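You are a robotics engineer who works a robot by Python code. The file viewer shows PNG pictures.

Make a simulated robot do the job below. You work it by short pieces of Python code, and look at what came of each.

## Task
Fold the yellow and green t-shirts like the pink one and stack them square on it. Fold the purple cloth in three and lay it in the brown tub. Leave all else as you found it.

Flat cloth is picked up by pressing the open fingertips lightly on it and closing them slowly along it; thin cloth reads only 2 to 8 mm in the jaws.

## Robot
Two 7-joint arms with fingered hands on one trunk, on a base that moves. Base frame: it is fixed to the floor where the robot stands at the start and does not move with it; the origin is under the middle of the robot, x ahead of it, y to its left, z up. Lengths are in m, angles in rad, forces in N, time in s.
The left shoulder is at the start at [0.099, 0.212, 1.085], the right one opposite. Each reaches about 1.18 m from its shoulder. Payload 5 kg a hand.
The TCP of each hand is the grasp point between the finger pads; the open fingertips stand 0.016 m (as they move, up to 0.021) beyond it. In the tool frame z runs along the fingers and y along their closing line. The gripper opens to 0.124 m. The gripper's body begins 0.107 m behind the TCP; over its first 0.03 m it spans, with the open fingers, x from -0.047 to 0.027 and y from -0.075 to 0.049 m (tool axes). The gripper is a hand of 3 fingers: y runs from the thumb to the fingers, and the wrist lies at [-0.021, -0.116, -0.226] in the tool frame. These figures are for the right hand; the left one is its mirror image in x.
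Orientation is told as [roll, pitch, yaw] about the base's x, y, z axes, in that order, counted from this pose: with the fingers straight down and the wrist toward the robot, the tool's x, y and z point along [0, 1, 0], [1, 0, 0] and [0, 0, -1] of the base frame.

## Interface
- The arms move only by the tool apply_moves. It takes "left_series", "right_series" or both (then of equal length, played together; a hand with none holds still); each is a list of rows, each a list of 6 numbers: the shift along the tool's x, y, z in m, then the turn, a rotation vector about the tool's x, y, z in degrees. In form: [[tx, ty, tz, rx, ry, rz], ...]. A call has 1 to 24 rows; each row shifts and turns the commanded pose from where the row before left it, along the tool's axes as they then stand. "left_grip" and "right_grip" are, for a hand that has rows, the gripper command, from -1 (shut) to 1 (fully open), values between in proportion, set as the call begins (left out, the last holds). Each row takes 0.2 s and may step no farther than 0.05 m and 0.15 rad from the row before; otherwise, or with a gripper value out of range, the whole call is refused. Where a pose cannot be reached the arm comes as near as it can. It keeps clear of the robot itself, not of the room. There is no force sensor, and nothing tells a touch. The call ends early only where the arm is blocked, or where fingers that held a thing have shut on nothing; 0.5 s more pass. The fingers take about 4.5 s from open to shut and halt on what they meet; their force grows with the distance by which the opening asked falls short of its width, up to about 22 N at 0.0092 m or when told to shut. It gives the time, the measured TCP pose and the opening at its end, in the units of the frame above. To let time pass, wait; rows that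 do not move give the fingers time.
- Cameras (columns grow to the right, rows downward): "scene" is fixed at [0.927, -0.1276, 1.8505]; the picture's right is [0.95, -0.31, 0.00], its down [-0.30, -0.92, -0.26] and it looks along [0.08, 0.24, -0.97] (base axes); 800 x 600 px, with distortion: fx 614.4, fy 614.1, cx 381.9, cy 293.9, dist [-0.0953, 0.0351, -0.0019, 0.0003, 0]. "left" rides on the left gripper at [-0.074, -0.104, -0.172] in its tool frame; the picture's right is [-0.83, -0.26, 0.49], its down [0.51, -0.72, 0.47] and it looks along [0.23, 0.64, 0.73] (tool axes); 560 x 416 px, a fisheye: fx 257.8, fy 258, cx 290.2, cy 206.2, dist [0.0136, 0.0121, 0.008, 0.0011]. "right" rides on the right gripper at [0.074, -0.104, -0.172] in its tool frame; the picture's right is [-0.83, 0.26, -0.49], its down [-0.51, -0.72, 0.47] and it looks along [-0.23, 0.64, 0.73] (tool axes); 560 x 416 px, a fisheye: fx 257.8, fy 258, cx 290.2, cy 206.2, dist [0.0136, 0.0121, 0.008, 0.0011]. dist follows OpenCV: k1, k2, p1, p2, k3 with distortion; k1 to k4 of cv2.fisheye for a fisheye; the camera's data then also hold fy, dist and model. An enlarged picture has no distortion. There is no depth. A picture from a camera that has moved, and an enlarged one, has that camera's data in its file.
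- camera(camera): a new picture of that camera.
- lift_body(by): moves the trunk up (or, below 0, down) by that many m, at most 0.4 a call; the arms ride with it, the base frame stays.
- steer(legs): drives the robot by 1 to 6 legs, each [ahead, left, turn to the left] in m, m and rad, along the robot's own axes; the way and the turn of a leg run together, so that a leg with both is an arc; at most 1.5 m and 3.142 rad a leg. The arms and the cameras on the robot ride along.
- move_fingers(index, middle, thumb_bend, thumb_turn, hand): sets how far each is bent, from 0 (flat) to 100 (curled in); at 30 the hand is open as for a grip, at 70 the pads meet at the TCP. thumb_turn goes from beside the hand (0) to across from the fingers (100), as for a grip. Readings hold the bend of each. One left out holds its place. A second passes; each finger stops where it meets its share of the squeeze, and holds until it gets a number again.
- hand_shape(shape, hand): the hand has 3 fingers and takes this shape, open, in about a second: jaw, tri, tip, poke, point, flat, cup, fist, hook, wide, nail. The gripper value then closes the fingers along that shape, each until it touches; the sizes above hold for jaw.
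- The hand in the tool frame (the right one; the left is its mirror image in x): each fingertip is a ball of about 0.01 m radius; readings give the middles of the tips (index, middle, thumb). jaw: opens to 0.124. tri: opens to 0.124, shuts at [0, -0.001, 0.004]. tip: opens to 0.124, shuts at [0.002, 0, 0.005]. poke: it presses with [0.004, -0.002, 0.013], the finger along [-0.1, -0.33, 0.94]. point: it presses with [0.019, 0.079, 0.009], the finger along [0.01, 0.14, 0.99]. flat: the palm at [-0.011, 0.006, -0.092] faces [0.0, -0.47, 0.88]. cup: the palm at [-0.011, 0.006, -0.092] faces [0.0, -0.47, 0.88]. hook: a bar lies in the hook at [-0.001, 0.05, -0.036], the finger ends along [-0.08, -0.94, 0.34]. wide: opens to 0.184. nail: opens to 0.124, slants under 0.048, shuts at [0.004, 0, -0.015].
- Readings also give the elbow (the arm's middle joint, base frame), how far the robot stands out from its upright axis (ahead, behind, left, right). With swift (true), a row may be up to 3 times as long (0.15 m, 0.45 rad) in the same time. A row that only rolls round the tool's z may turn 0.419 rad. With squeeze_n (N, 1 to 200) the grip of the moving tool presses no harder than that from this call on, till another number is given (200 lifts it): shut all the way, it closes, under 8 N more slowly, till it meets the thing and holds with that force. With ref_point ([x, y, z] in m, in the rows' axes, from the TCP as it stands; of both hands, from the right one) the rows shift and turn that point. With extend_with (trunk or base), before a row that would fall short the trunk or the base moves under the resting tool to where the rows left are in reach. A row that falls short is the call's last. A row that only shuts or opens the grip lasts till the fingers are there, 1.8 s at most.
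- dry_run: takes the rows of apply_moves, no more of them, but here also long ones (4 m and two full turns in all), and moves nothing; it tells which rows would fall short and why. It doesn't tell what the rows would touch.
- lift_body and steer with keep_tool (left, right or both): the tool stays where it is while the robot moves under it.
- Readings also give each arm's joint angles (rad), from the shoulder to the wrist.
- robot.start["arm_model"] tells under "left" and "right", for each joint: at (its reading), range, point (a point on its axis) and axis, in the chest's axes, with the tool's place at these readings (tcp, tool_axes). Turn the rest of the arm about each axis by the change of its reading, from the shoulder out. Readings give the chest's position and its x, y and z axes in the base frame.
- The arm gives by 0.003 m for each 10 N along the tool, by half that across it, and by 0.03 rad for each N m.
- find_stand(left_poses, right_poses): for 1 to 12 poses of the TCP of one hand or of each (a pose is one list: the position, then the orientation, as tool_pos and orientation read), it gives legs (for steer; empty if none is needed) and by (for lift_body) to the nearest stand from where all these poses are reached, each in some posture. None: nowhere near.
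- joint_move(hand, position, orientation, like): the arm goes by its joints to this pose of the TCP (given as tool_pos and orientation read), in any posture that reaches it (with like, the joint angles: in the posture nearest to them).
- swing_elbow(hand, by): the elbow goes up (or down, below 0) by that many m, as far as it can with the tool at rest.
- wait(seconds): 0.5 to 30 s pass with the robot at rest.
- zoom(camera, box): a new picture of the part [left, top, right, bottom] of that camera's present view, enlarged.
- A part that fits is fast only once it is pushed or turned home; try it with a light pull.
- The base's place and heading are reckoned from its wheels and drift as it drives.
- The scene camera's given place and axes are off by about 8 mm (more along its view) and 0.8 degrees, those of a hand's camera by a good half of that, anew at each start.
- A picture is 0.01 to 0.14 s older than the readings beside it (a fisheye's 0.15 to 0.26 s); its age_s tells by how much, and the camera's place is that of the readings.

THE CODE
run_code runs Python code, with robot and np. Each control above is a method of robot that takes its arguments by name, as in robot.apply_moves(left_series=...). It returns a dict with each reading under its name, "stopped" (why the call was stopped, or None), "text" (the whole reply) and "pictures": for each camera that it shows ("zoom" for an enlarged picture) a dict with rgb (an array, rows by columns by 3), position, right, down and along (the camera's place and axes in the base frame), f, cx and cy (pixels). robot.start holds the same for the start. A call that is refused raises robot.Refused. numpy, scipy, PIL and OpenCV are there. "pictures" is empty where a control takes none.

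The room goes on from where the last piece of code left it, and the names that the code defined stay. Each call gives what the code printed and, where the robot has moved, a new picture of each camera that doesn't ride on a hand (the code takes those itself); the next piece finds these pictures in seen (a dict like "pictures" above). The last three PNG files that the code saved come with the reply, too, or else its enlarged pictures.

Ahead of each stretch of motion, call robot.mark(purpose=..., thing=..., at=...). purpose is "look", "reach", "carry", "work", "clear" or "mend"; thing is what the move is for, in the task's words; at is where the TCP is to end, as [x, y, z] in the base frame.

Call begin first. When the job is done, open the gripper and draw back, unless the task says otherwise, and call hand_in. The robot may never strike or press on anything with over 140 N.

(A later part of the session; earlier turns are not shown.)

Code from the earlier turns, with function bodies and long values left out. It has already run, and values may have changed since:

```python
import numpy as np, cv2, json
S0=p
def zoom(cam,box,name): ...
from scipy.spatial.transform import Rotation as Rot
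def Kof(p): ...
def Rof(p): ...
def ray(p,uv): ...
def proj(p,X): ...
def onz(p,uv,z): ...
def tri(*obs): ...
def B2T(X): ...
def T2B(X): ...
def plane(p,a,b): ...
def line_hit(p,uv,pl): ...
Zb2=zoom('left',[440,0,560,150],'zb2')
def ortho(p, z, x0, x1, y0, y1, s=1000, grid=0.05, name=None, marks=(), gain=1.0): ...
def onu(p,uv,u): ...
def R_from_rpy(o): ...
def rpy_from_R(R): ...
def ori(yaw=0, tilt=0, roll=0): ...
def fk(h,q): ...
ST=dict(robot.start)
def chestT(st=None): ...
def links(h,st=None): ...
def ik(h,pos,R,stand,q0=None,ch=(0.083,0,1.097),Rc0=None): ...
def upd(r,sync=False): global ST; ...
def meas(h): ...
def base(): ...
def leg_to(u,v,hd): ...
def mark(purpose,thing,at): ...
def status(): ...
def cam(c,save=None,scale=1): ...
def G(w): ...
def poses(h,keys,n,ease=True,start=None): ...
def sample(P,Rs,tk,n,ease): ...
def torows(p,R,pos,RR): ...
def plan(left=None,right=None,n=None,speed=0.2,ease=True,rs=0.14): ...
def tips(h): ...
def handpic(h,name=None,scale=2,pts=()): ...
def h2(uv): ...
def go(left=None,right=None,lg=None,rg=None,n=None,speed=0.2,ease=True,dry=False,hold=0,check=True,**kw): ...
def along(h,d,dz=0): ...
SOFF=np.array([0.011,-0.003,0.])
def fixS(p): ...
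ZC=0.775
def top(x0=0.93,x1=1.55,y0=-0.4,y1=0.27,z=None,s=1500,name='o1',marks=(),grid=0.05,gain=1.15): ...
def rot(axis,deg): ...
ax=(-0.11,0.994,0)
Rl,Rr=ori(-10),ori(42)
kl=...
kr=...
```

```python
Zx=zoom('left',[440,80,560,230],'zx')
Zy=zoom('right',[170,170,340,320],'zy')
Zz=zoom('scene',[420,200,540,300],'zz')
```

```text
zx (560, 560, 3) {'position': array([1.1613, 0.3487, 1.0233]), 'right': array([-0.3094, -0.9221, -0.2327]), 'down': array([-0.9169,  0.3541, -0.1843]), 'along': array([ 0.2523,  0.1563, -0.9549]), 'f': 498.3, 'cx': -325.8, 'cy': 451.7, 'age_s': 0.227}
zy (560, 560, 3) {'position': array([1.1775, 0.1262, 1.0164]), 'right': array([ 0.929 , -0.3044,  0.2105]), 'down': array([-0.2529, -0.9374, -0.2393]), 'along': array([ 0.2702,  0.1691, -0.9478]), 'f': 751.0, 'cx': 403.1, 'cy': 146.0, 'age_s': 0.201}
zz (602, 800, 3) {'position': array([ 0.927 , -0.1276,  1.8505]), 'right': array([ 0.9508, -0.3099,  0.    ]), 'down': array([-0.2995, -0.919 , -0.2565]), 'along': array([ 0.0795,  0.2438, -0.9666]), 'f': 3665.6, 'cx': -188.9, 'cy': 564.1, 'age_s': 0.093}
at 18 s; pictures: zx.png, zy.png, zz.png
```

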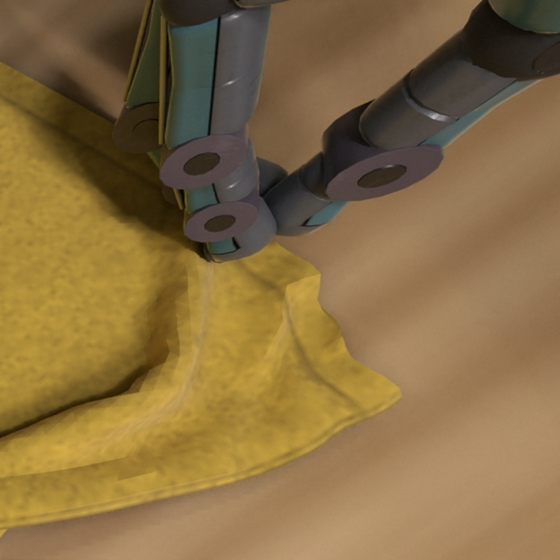

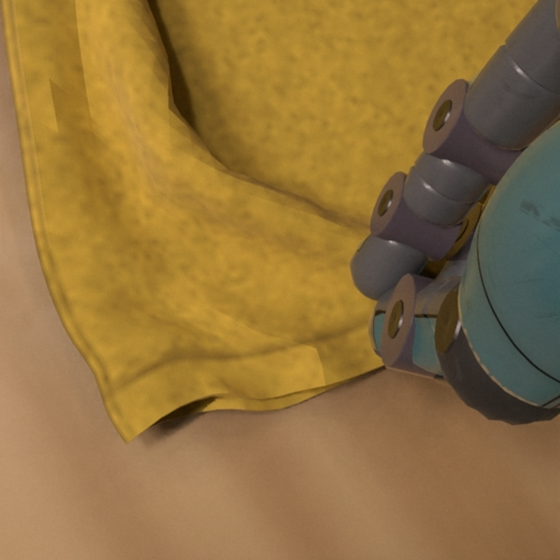

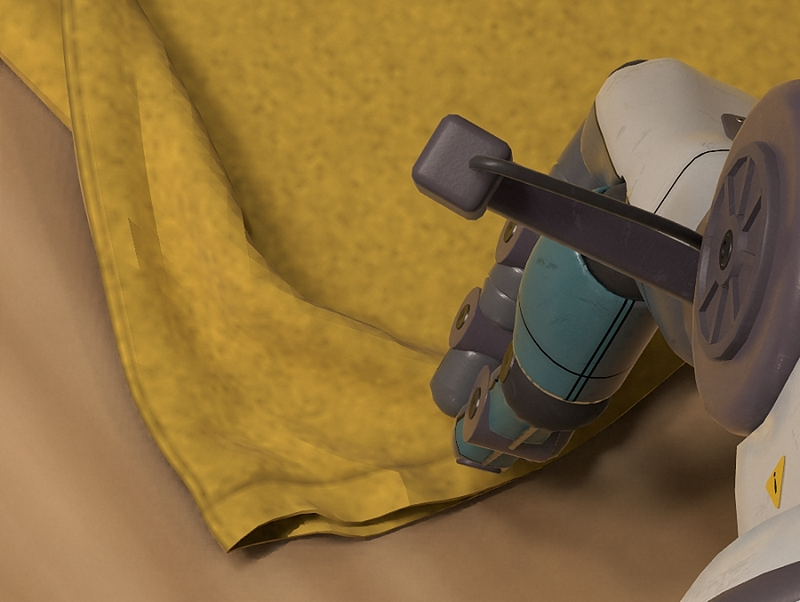

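```python
Zx=zoom('left',[250,200,380,330],'zx')
Zy=zoom('right',[125,0,235,100],'zy')
Zz=zoom('scene',[345,100,465,190],'zz')
print(tips('left'))
```

```text
zx (560, 560, 3) {'position': array([1.1613, 0.3487, 1.0233]), 'right': array([-0.3094, -0.9221, -0.2327]), 'down': array([-0.9169,  0.3541, -0.1843]), 'along': array([ 0.2523,  0.1563, -0.9549]), 'f': 990.1, 'cx': 169.3, 'cy': 24.7, 'age_s': 0.227}
zy (560, 560, 3) {'position': array([1.1775, 0.1262, 1.0164]), 'right': array([ 0.929 , -0.3044,  0.2105]), 'down': array([-0.2529, -0.9374, -0.2393]), 'along': array([ 0.2702,  0.1691, -0.9478]), 'f': 747.5, 'cx': 722.8, 'cy': 890.2, 'age_s': 0.201}
zz (602, 800, 3) {'position': array([ 0.927 , -0.1276,  1.8505]), 'right': array([ 0.9508, -0.3099,  0.    ]), 'down': array([-0.2995, -0.919 , -0.2565]), 'along': array([ 0.0795,  0.2438, -0.9666]), 'f': 4034.0, 'cx': 247.0, 'cy': 1285.3, 'age_s': 0.093}
[[1.2472 0.0222 0.8067]
 [1.248  0.0467 0.8074]
 [1.234  0.033  0.8169]]
at 18 s; pictures: zx.png, zy.png, zz.png
```

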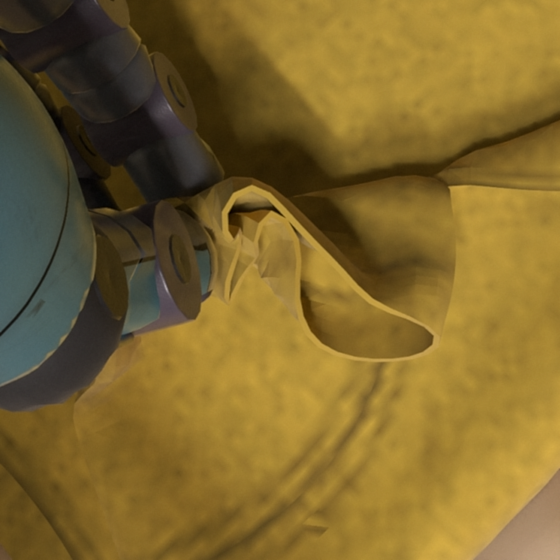

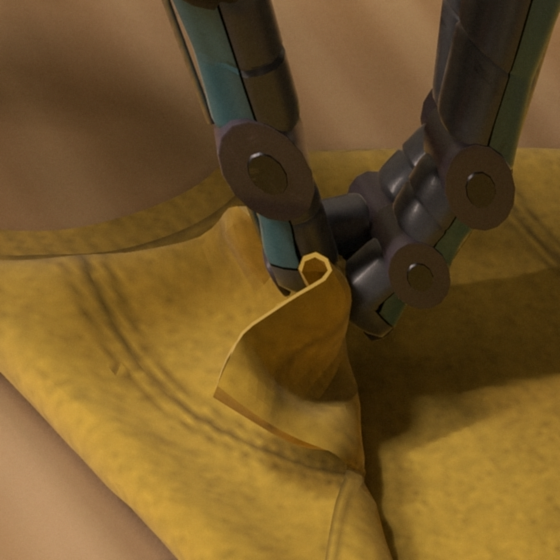

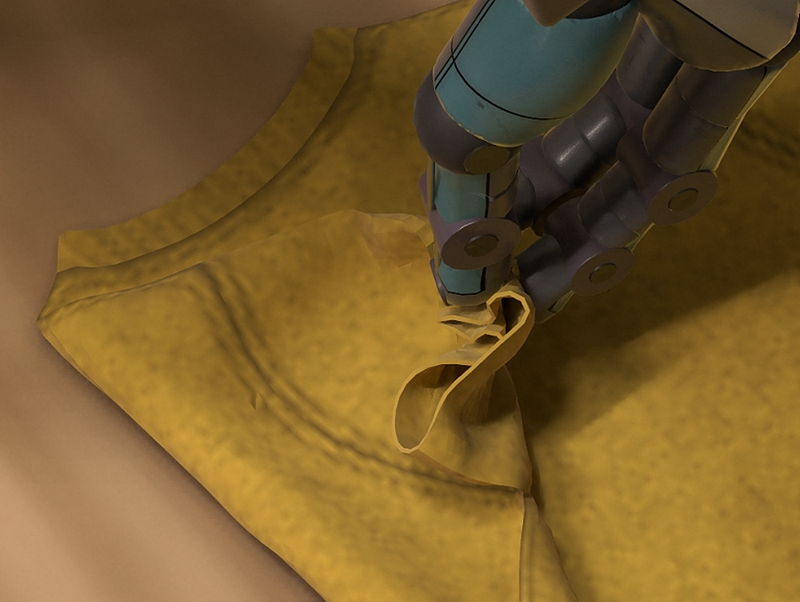

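```python
mark('clear','yellow t-shirt',(1.315,0.0,0.85))
kl=[((1.232,0.032,0.806),rot(ax,20)@Rl),((1.25,0.027,0.802),rot(ax,10)@Rl),((1.285,0.015,0.801),rot(ax,2)@Rl),((1.32,0.0,0.806),ori(-15)),((1.31,-0.01,0.85),ori(-25))]
kr=[((1.21,-0.255,0.83),rot(ax,18)@ori(28)),((1.215,-0.29,0.86),rot(ax,10)@ori(22)),((1.225,-0.33,0.87),rot(ax,4)@ori(15)),((1.24,-0.37,0.87),ori(10)),((1.25,-0.40,0.87),ori(8))]
r=go(kl,kr,lg=G(0.055),rg=G(0.055),n=16); status()
top(marks=[meas('left')[0],meas('right')[0]]);
R=handpic('right')
```

```text
t 21.3 base [ 0.445 -0.101  0.229] chest [ 0.5177 -0.1007  1.1732]
left tcp [ 1.3098 -0.0101  0.85  ] err [-0.0002 -0.0001  0.    ] rot err [ 0.003 -0.005  0.002] w 0.0539 elbow [0.89 0.32 0.91] q [ 1.47  0.49 -0.75  1.62  0.76 -1.37  0.29] bend [53.0, 53.0, 54.0, 100.0]
right tcp [ 1.2495 -0.4     0.8692] err [-0.0005 -0.     -0.0008] rot err [-0.001  0.007  0.006] w 0.0557 elbow [ 0.81 -0.7   1.22] q [ 2.41  1.02 -2.08  1.82 -2.    0.8  -2.26] bend [52.0, 52.0, 51.0, 100.0]
at 21 s; pictures: scene, o1.png, right.png
```

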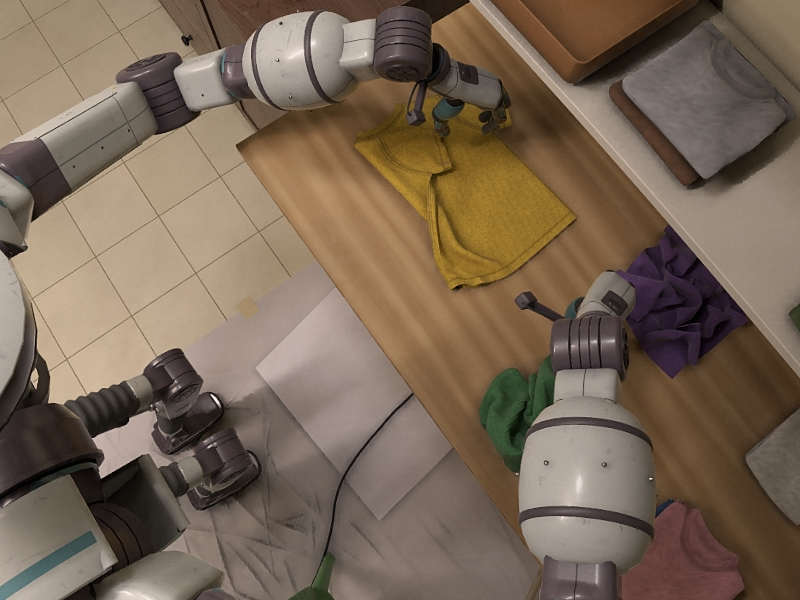

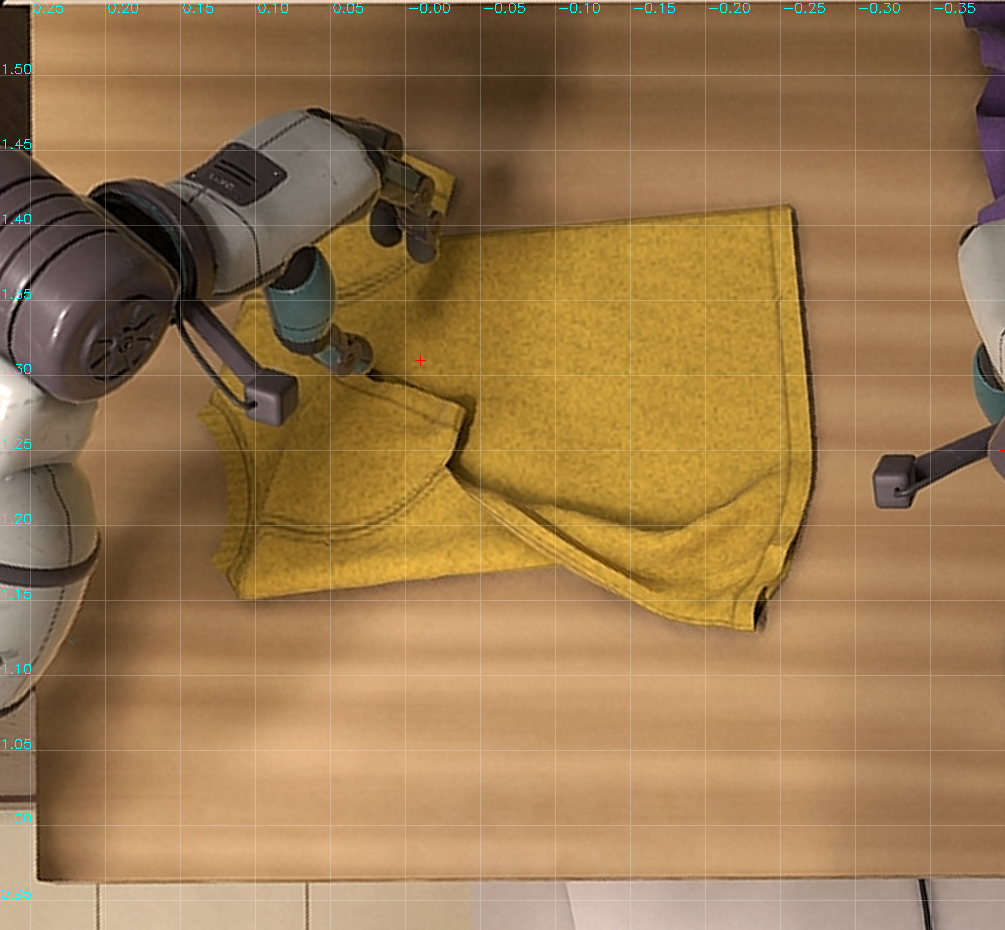

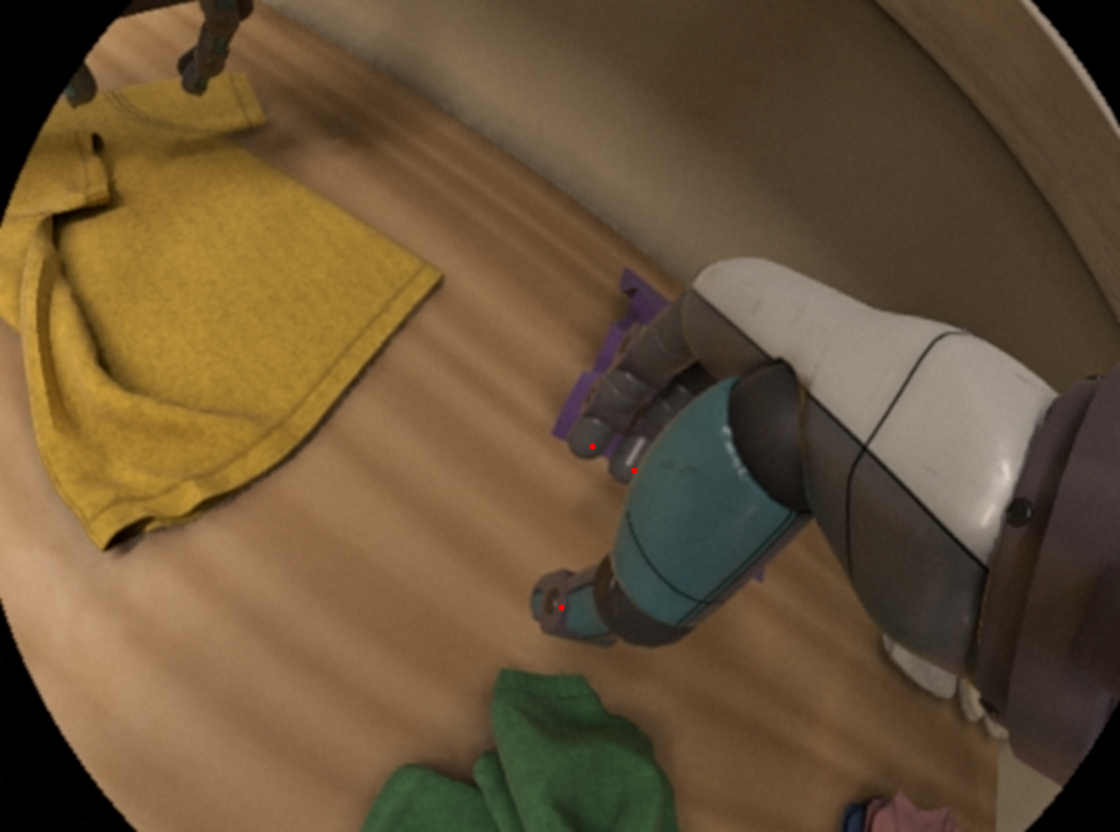

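```python
mark('mend','yellow t-shirt',(1.215,0.025,0.7975))
kl=[((1.24,0.02,0.835),ori(-70)),((1.215,0.025,0.81),ori(-84)),((1.215,0.025,0.7975),ori(-84))]
r=go(kl,None,speed=0.15); status()
```

```text
t 23.7 base [ 0.445 -0.102  0.229] chest [ 0.518  -0.1008  1.1732]
left tcp [1.2154 0.0246 0.798 ] err [ 0.0004 -0.0004  0.0005] rot err [ 0.003 -0.005 -0.003] w 0.0539 elbow [0.86 0.36 0.91] q [ 1.4   0.6  -0.73  1.56  1.43 -1.44 -0.82] bend [53.0, 53.0, 54.0, 100.0]
right tcp [ 1.2497 -0.4     0.8691] err [-0.0003  0.     -0.0009] rot err [-0.001  0.007  0.006] w 0.0557 elbow [ 0.81 -0.7   1.22] q [ 2.41  1.02 -2.08  1.82 -2.    0.8  -2.26] bend [52.0, 52.0, 51.0, 100.0]
at 24 s; pictures: scene
```

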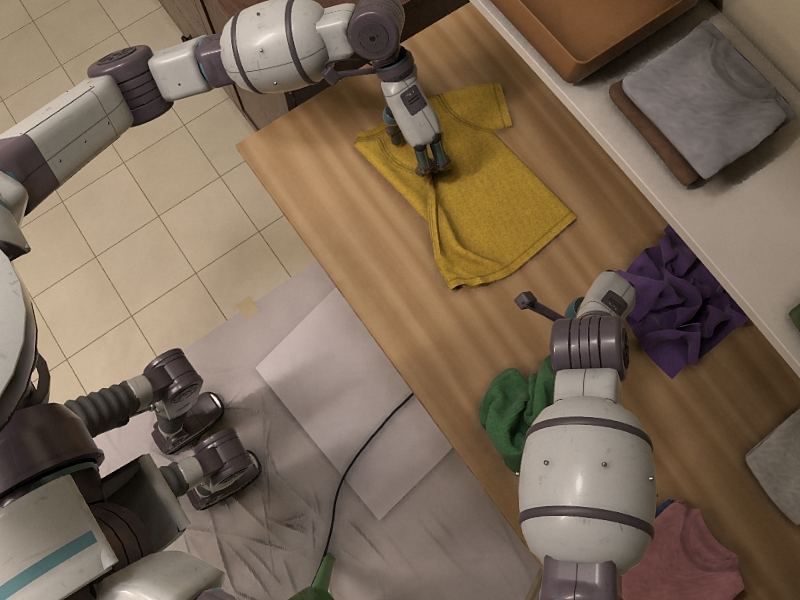

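```python
mark('mend','yellow t-shirt',(1.185,0.022,0.7975))
r=go([((1.185,0.022,0.7975),None)],None,n=4); status()
top(marks=[meas('left')[0]]);
L=handpic('left')
```

```text
t 24.9 base [ 0.445 -0.101  0.229] chest [ 0.5179 -0.1009  1.1727]
left tcp [1.1853 0.0221 0.7975] err [0.0003 0.0001 0.    ] rot err [ 0.004 -0.007 -0.001] w 0.0539 elbow [0.84 0.38 0.91] q [ 1.37  0.64 -0.74  1.66  1.43 -1.42 -0.76] bend [53.0, 53.0, 54.0, 100.0]
right tcp [ 1.2495 -0.4     0.8693] err [-0.0005 -0.     -0.0007] rot err [-0.001  0.007  0.006] w 0.0557 elbow [ 0.81 -0.7   1.22] q [ 2.41  1.02 -2.08  1.82 -2.    0.8  -2.26] bend [52.0, 52.0, 51.0, 100.0]
at 25 s; pictures: scene, o1.png, left.png
```

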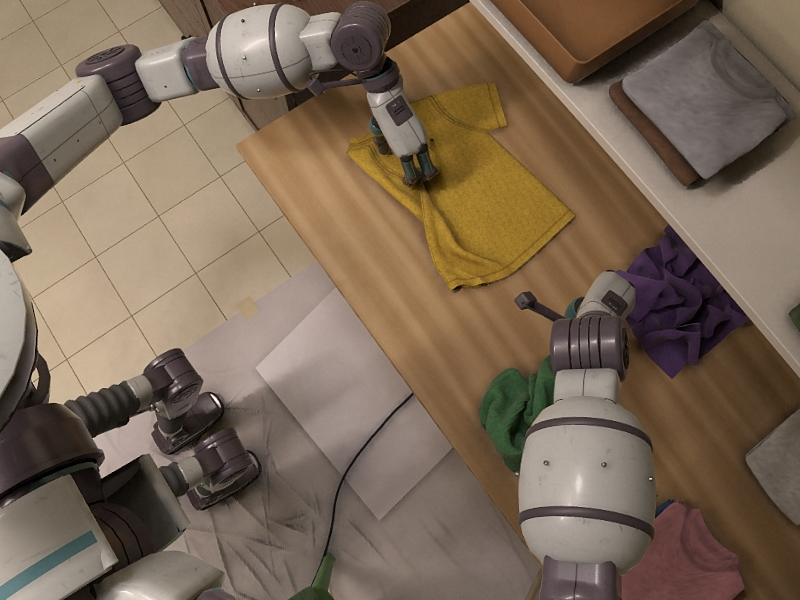

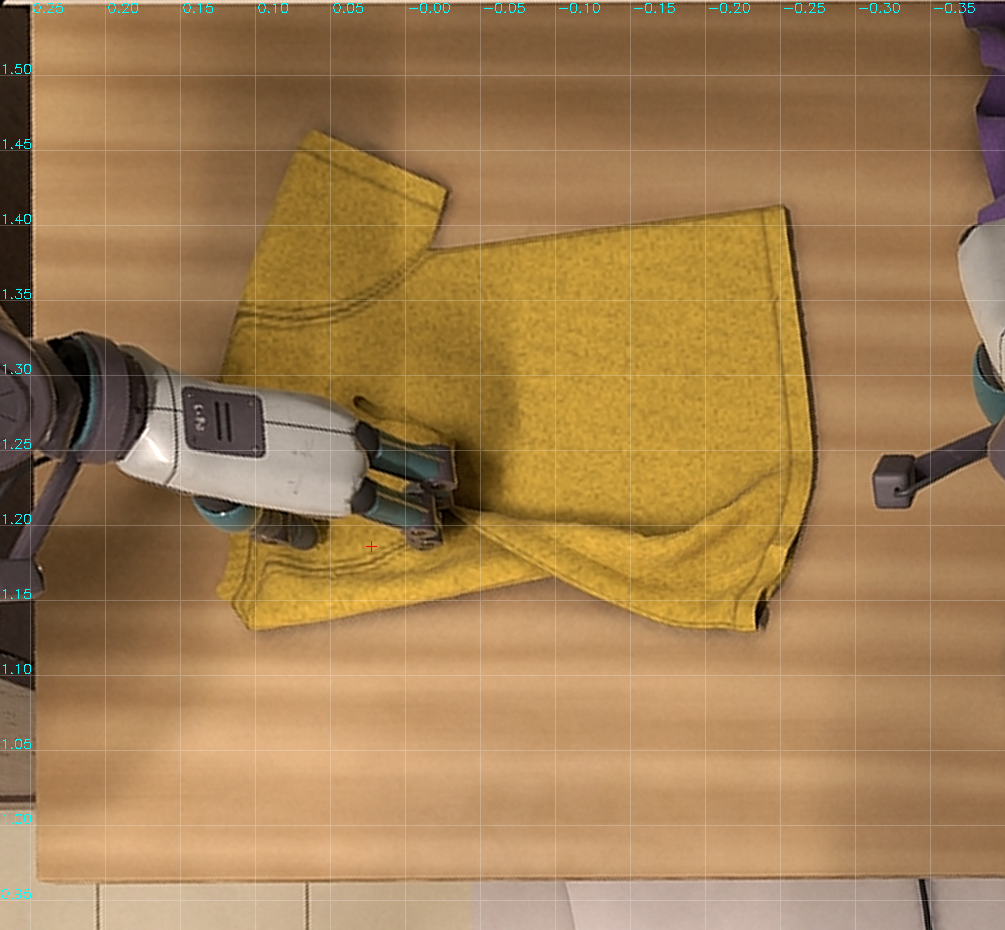

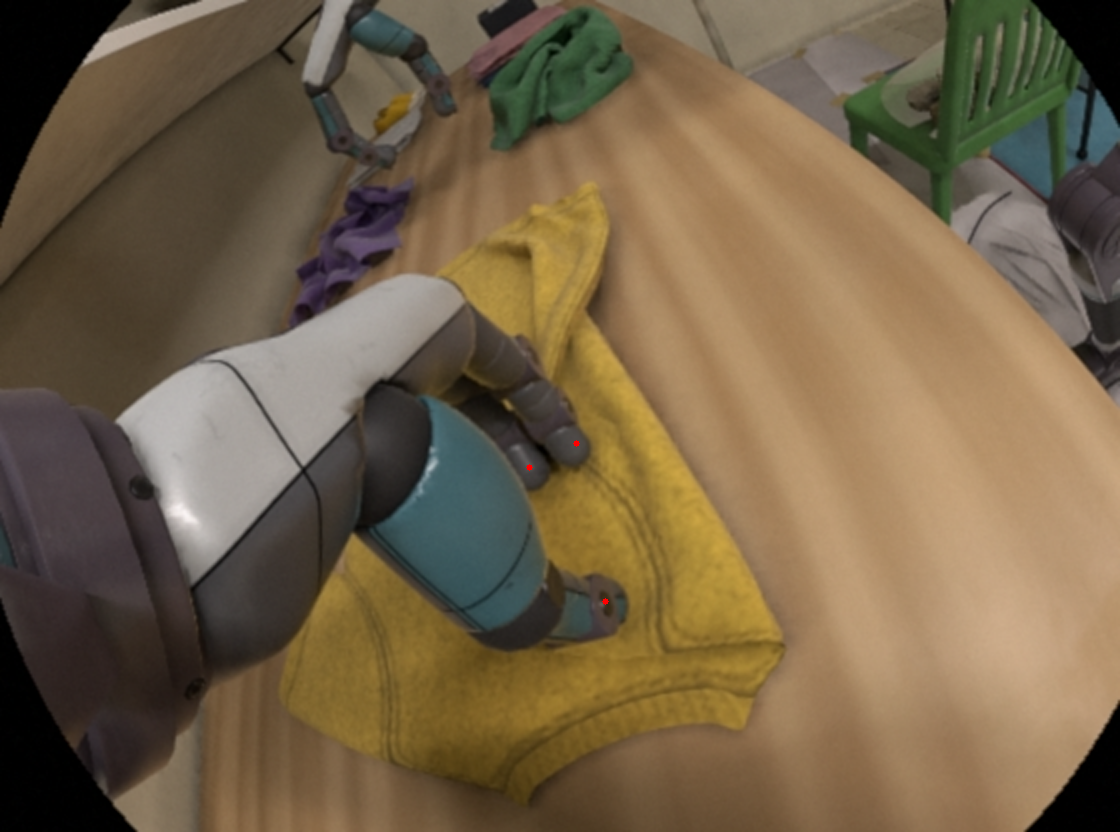

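```python
pl1=plane(Zb2,(345,450),(555,95)); pl2=plane(L,h2((697,2)),h2((725,60)))
A=np.array([pl1[0],pl2[0],[0,0,1]])
for z in (0.3,0.8,1.2): print('pole',B2T(np.linalg.solve(A,[pl1[1],pl2[1],z])))
Zy=zoom('right',[0,140,170,300],'zy')
Zz=zoom('scene',[400,190,540,300],'zz')
Zx=zoom('left',[330,0,560,130],'zx')
```

```text
pole [ 0.779  -0.9733  0.3   ]
pole [ 0.7861 -1.0071  0.8   ]
pole [ 0.7918 -1.0341  1.2   ]
zy (560, 560, 3) {'position': array([1.1877, 0.0106, 1.0413]), 'right': array([ 0.5976, -0.6342,  0.4905]), 'down': array([-0.4347, -0.7704, -0.4664]), 'along': array([ 0.6736,  0.0655, -0.7361]), 'f': 217.1, 'cx': 465.3, 'cy': 94.3, 'age_s': 0.188}
zz (602, 800, 3) {'position': array([ 0.927 , -0.1276,  1.8505]), 'right': array([ 0.9508, -0.3099,  0.    ]), 'down': array([-0.2995, -0.919 , -0.2565]), 'along': array([ 0.0795,  0.2438, -0.9666]), 'f': 3331.8, 'cx': -81.2, 'cy': 567.6, 'age_s': 0.047}
zx (560, 560, 3) {'position': array([1.0169, 0.439 , 0.9699]), 'right': array([-0.8642, -0.0835, -0.4962]), 'down': array([ 0.1836,  0.8658, -0.4654]), 'along': array([ 0.4685, -0.4933, -0.7329]), 'f': 282.1, 'cx': -45.3, 'cy': 604.9, 'age_s': 0.214}
at 25 s; pictures: zy.png, zz.png, zx.png
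```

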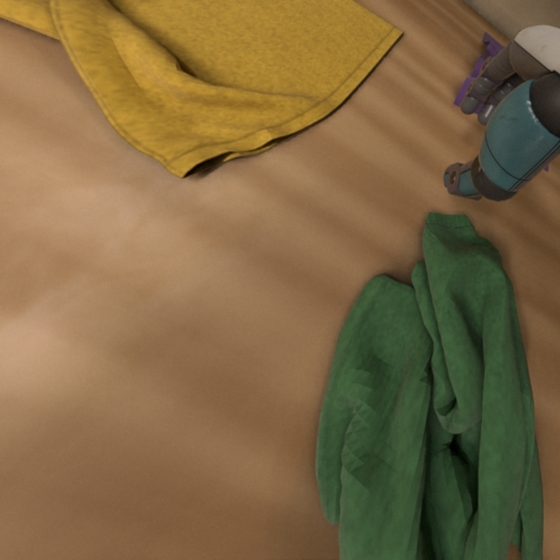

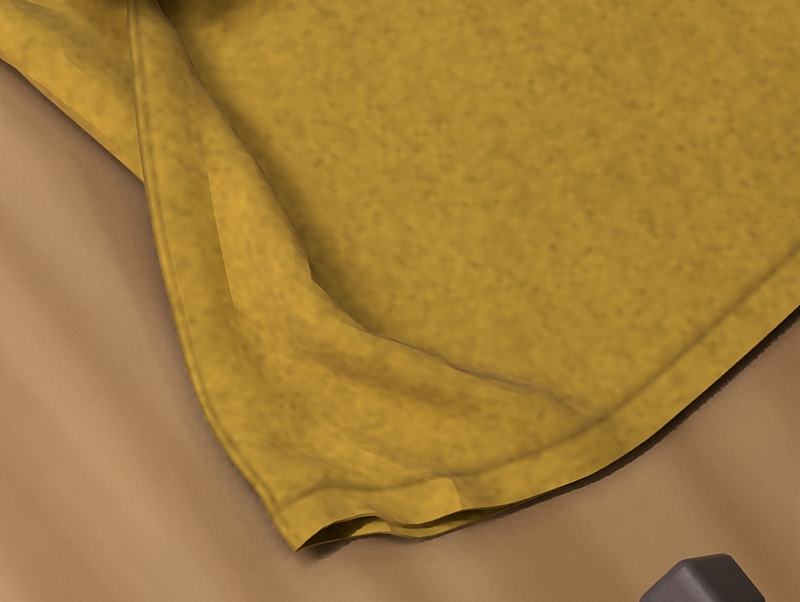

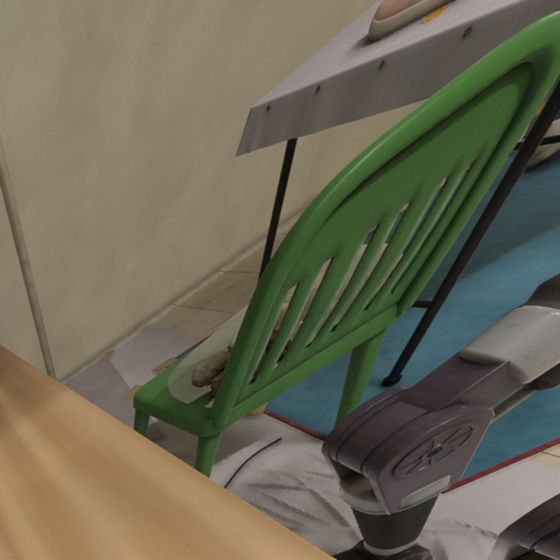

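```python
mark('mend','yellow t-shirt',(1.157,-0.221,0.792))
kl=[((1.183,0.015,0.83),ori(-80)),((1.165,-0.12,0.85),ori(-48)),((1.157,-0.215,0.825),ori(-22)),((1.157,-0.221,0.792),ori(-20))]
r=go(kl,None,lg=G(0.05),speed=0.2); status()
L=handpic('left')
r=go([(along('left',0.008,0.0005),None)],None,lg=-1,n=9,ease=False,hold=2); status(); print(ST['left_fingertips'])
Zx=zoom('left',[220,190,370,330],'zx')
Zy=zoom('right',[20,150,160,300],'zy')
```

```text
t 27.9 base [ 0.445 -0.101  0.229] chest [ 0.5176 -0.1008  1.1727]
left tcp [ 1.1578 -0.2211  0.794 ] err [ 0.0008 -0.0001  0.002 ] rot err [ 0.003 -0.006  0.001] w 0.0499 elbow [0.88 0.2  0.84] q [ 1.35  0.26 -0.96  1.87  0.39 -1.57  0.73] bend [54.0, 54.0, 54.0, 100.0]
right tcp [ 1.2492 -0.3999  0.8694] err [-0.0008  0.0001 -0.0006] rot err [-0.001  0.007  0.006] w 0.0557 elbow [ 0.81 -0.7   1.22] q [ 2.41  1.02 -2.08  1.83 -2.    0.8  -2.26] bend [52.0, 52.0, 51.0, 100.0]
t 32.6 base [ 0.445 -0.101  0.229] chest [ 0.5175 -0.1007  1.1727]
left tcp [ 1.1643 -0.2245  0.794 ] err [-0.0002 -0.0007  0.0015] rot err [ 0.003 -0.004  0.003] w 0.0 elbow [0.88 0.2  0.84] q [ 1.35  0.25 -0.96  1.85  0.39 -1.56  0.72] bend [70.0, 71.0, 70.0, 100.0]
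right tcp [ 1.2492 -0.3998  0.8695] err [-0.0008  0.0002 -0.0005] rot err [-0.003  0.007  0.006] w 0.0557 elbow [ 0.81 -0.7   1.22] q [ 2.41  1.02 -2.08  1.83 -2.    0.8  -2.26] bend [52.0, 52.0, 51.0, 100.0]
[[-0.0098, 0.0056, 0.006], [0.0164, 0.0063, 0.0048], [-0.0007, -0.0116, 0.0049]]
zx (560, 560, 3) {'position': array([1.0714, 0.0625, 0.966 ]), 'right': array([-0.2978, -0.8156, -0.4961]), 'down': array([-0.6954,  0.5414, -0.4726]), 'along': array([ 0.654 ,  0.2042, -0.7284]), 'f': 864.6, 'cx': 260.8, 'cy': 76.2, 'age_s': 0.227}
zy (560, 560, 3) {'position': array([1.1873, 0.0107, 1.0415]), 'right': array([ 0.5975, -0.6341,  0.4909]), 'down': array([-0.4345, -0.7705, -0.4663]), 'along': array([ 0.6739,  0.0653, -0.7359]), 'f': 489.2, 'cx': 829.4, 'cy': 218.8, 'age_s': 0.201}
at 33 s; pictures: scene, left.png, zx.png, zy.png
```

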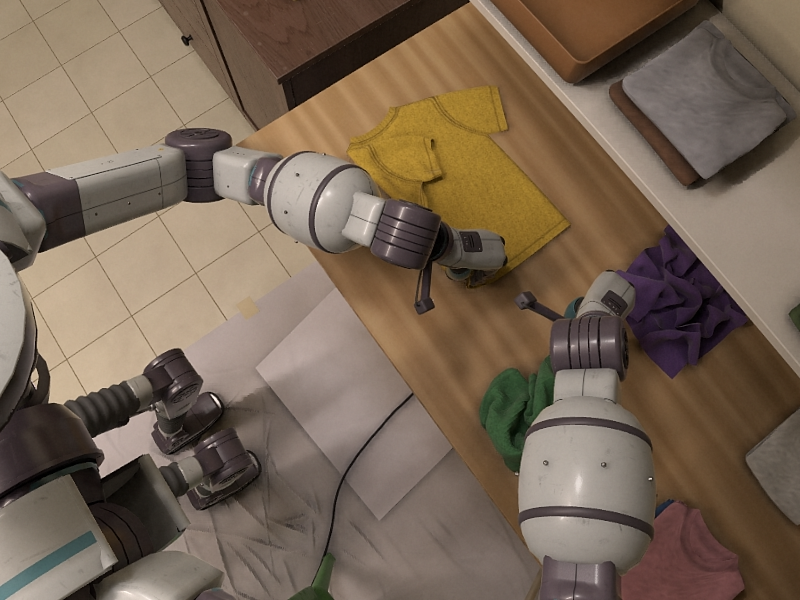

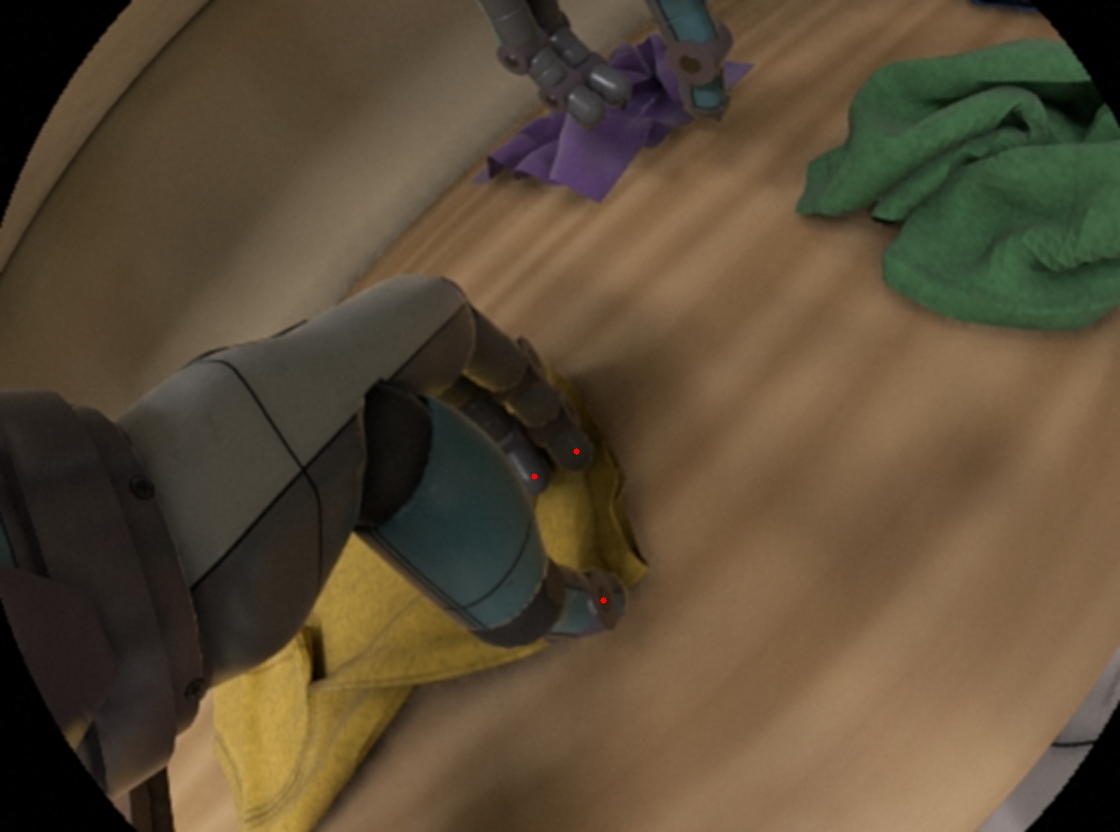

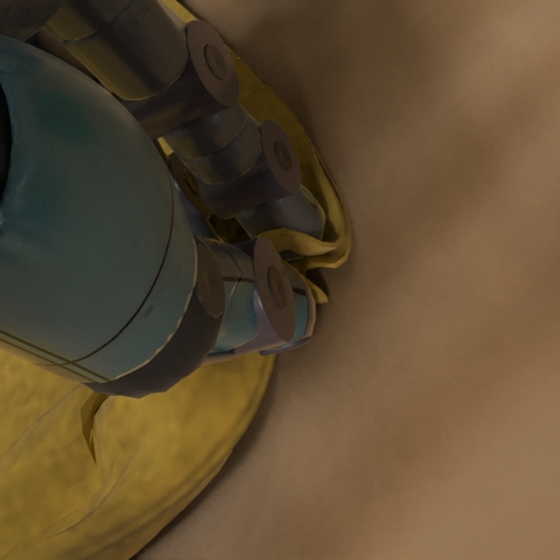

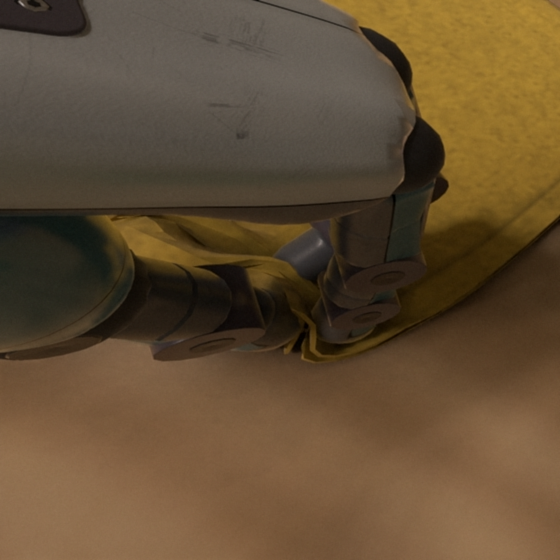

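```python
top(marks=[meas('left')[0]]);
```

```text
at 33 s; pictures: o1.png
```

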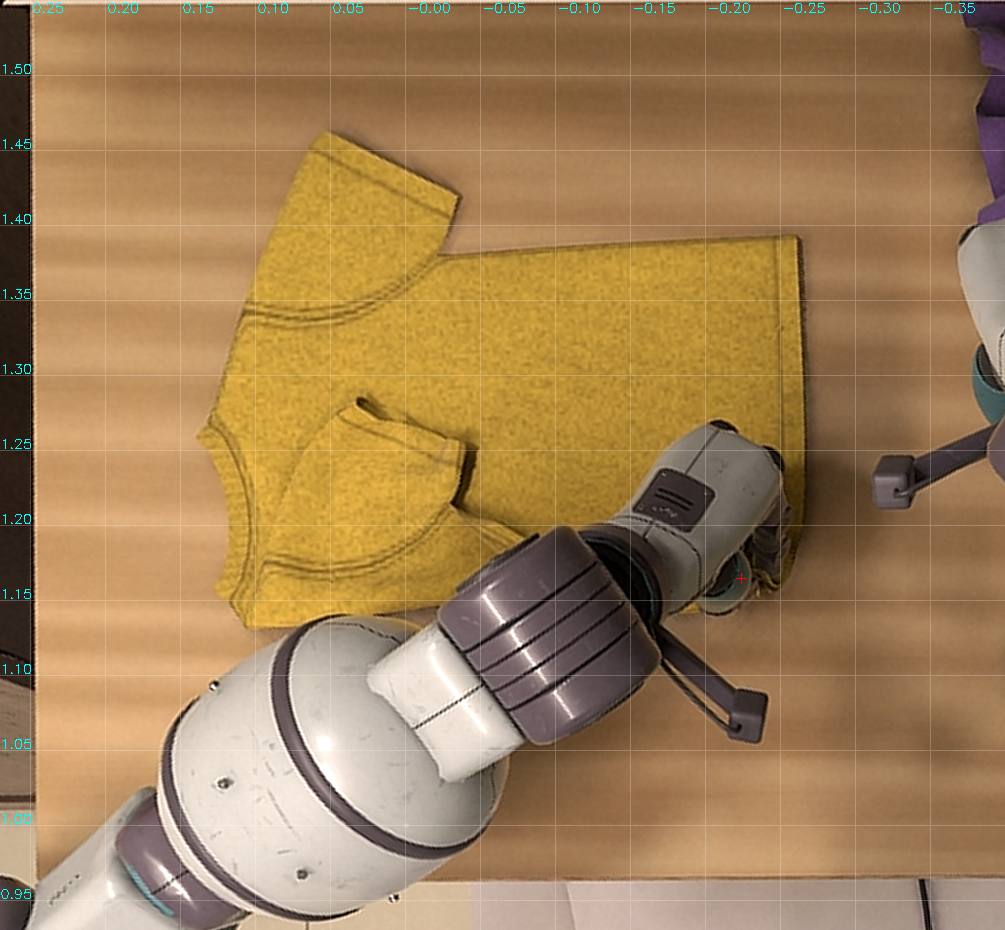

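```python
mark('work','yellow t-shirt',(1.187,-0.240,0.806))
ax=(-0.06,1,0)
kl=[((1.166,-0.228,0.815),rot(ax,6)@ori(-18)),((1.177,-0.235,0.820),rot(ax,14)@ori(-14)),((1.187,-0.240,0.806),rot(ax,22)@ori(-10))]
r=go(kl,None,n=6); status()
Zx=zoom('left',[200,170,400,400],'zx')
Zy=zoom('right',[20,130,180,300],'zy')
```

```text
t 34.2 base [ 0.445 -0.102  0.229] chest [ 0.5181 -0.1008  1.173 ]
left tcp [ 1.1873 -0.2407  0.8061] err [ 0.0003 -0.0007  0.0001] rot err [ 0.004 -0.001  0.002] w 0.0 elbow [0.95 0.17 0.94] q [ 1.6   0.19 -1.07  1.53  0.83 -1.66  0.93] bend [70.0, 71.0, 70.0, 100.0]
right tcp [ 1.2501 -0.4002  0.8694] err [ 0.0001 -0.0002 -0.0006] rot err [-0.003  0.007  0.006] w 0.0557 elbow [ 0.81 -0.7   1.22] q [ 2.41  1.02 -2.08  1.82 -2.    0.8  -2.26] bend [52.0, 52.0, 51.0, 100.0]
zx (560, 560, 3) {'position': array([1.1803, 0.0616, 1.0104]), 'right': array([-0.2949, -0.9094, -0.2935]), 'down': array([-0.9061,  0.3636, -0.2164]), 'along': array([ 0.3035,  0.2021, -0.9311]), 'f': 493.8, 'cx': 252.5, 'cy': 73.7, 'age_s': 0.222}
zy (560, 560, 3) {'position': array([1.1882, 0.0105, 1.0415]), 'right': array([ 0.5977, -0.634 ,  0.4908]), 'down': array([-0.4347, -0.7706, -0.466 ]), 'along': array([ 0.6736,  0.0652, -0.7361]), 'f': 451.0, 'cx': 764.6, 'cy': 252.7, 'age_s': 0.196}
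at 34 s; pictures: scene, zx.png, zy.png
```

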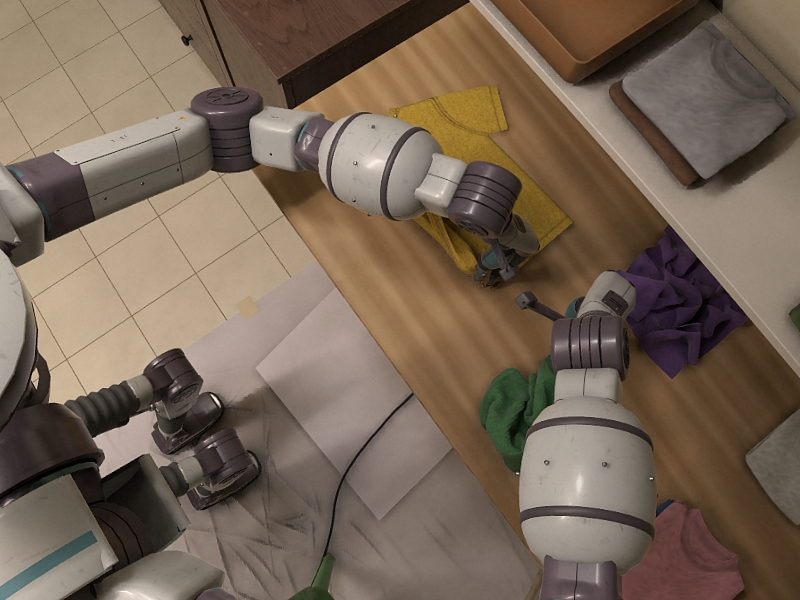

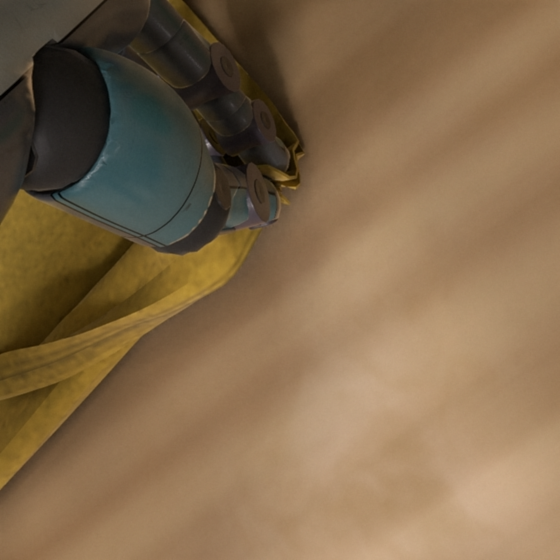

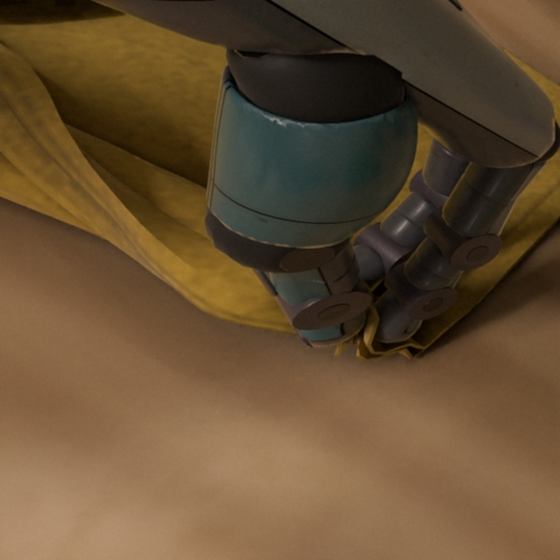

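```python
Zz=zoom('scene',[400,205,530,305],'zz')
Zy=zoom('right',[70,200,150,275],'zy')
a=ortho(Zx,0.78,1.08,1.3,-0.30,-0.02,s=2500,grid=0.02,marks=tips('left'),gain=1.3,name='o1')
```

```text
zz (602, 800, 3) {'position': array([ 0.927 , -0.1276,  1.8505]), 'right': array([ 0.9508, -0.3099,  0.    ]), 'down': array([-0.2995, -0.919 , -0.2565]), 'along': array([ 0.0795,  0.2438, -0.9666]), 'f': 3668.9, 'cx': -99.5, 'cy': 534.2, 'age_s': 0.088}
zy (560, 560, 3) {'position': array([1.1882, 0.0105, 1.0415]), 'right': array([ 0.5977, -0.634 ,  0.4908]), 'down': array([-0.4347, -0.7706, -0.466 ]), 'along': array([ 0.6736,  0.0652, -0.7361]), 'f': 1028.7, 'cx': 1178.0, 'cy': 112.1, 'age_s': 0.196}
at 34 s; pictures: zz.png, zy.png, o1.png
```

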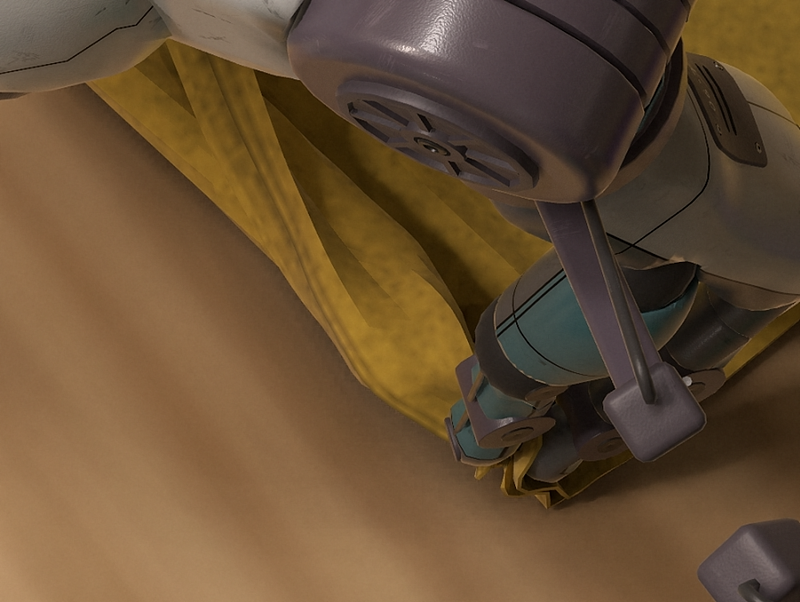

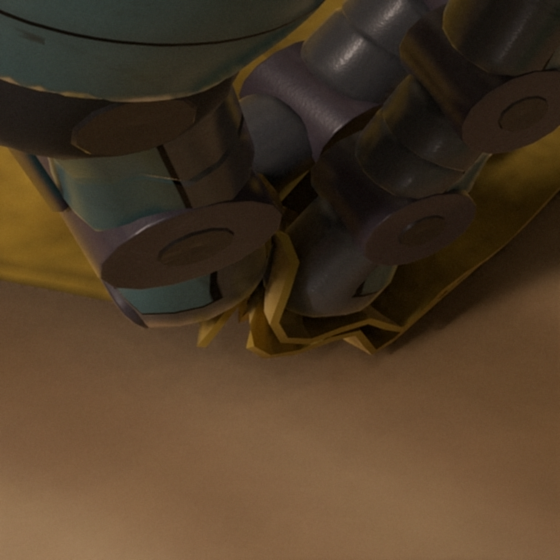

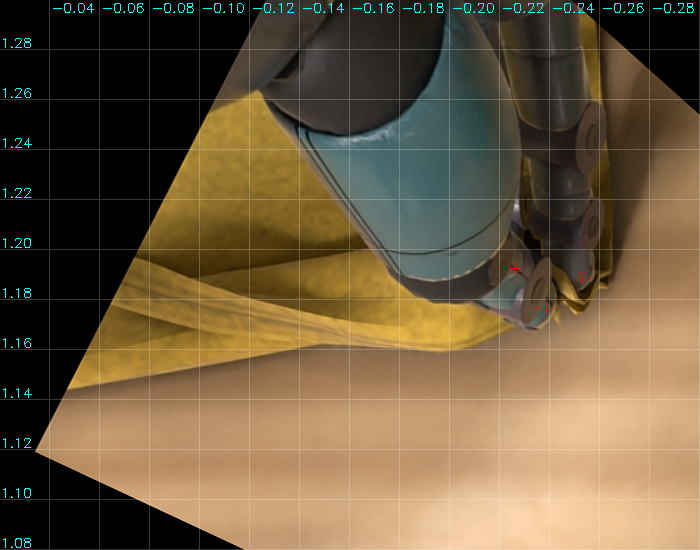

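```python
mark('work','yellow t-shirt',(1.203,-0.248,0.806))
kl=[((1.168,-0.245,0.835),rot(ax,16)@ori(-8)),((1.182,-0.249,0.838),rot(ax,20)@ori(-6)),((1.200,-0.249,0.822),rot(ax,25)@ori(-5)),((1.203,-0.248,0.806),rot(ax,25)@ori(-5))]
r=go(kl,None,n=9); status()
Zz=zoom('scene',[400,205,530,305],'zz')
Zy=zoom('right',[20,130,180,300],'zy')
Zx=cam('left')
a=ortho(Zx,0.78,1.08,1.3,-0.30,-0.02,s=2500,grid=0.02,marks=tips('left'),gain=1.3,name='o1')
```

```text
t 36.6 base [ 0.445 -0.102  0.229] chest [ 0.5182 -0.1006  1.1722]
left tcp [ 1.204  -0.248   0.8062] err [ 0.001  -0.      0.0002] rot err [ 0.005 -0.003  0.004] w 0.0 elbow [0.97 0.16 0.96] q [ 1.66  0.16 -1.11  1.43  0.88 -1.67  0.99] bend [70.0, 71.0, 70.0, 100.0]
right tcp [ 1.25   -0.4001  0.8695] err [-0.     -0.0001 -0.0005] rot err [-0.001  0.007  0.006] w 0.0557 elbow [ 0.81 -0.7   1.22] q [ 2.41  1.02 -2.08  1.82 -2.    0.8  -2.26] bend [52.0, 52.0, 51.0, 100.0]
zz (602, 800, 3) {'position': array([ 0.927 , -0.1276,  1.8505]), 'right': array([ 0.9508, -0.3099,  0.    ]), 'down': array([-0.2995, -0.919 , -0.2565]), 'along': array([ 0.0795,  0.2438, -0.9666]), 'f': 3668.9, 'cx': -99.5, 'cy': 534.2, 'age_s': 0.065}
zy (560, 560, 3) {'position': array([1.1882, 0.0108, 1.0415]), 'right': array([ 0.5974, -0.634 ,  0.4911]), 'down': array([-0.4349, -0.7706, -0.4659]), 'along': array([ 0.6737,  0.0648, -0.736 ]), 'f': 451.0, 'cx': 764.6, 'cy': 252.7, 'age_s': 0.207}
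at 37 s; pictures: scene, zz.png, zy.png, o1.png
```

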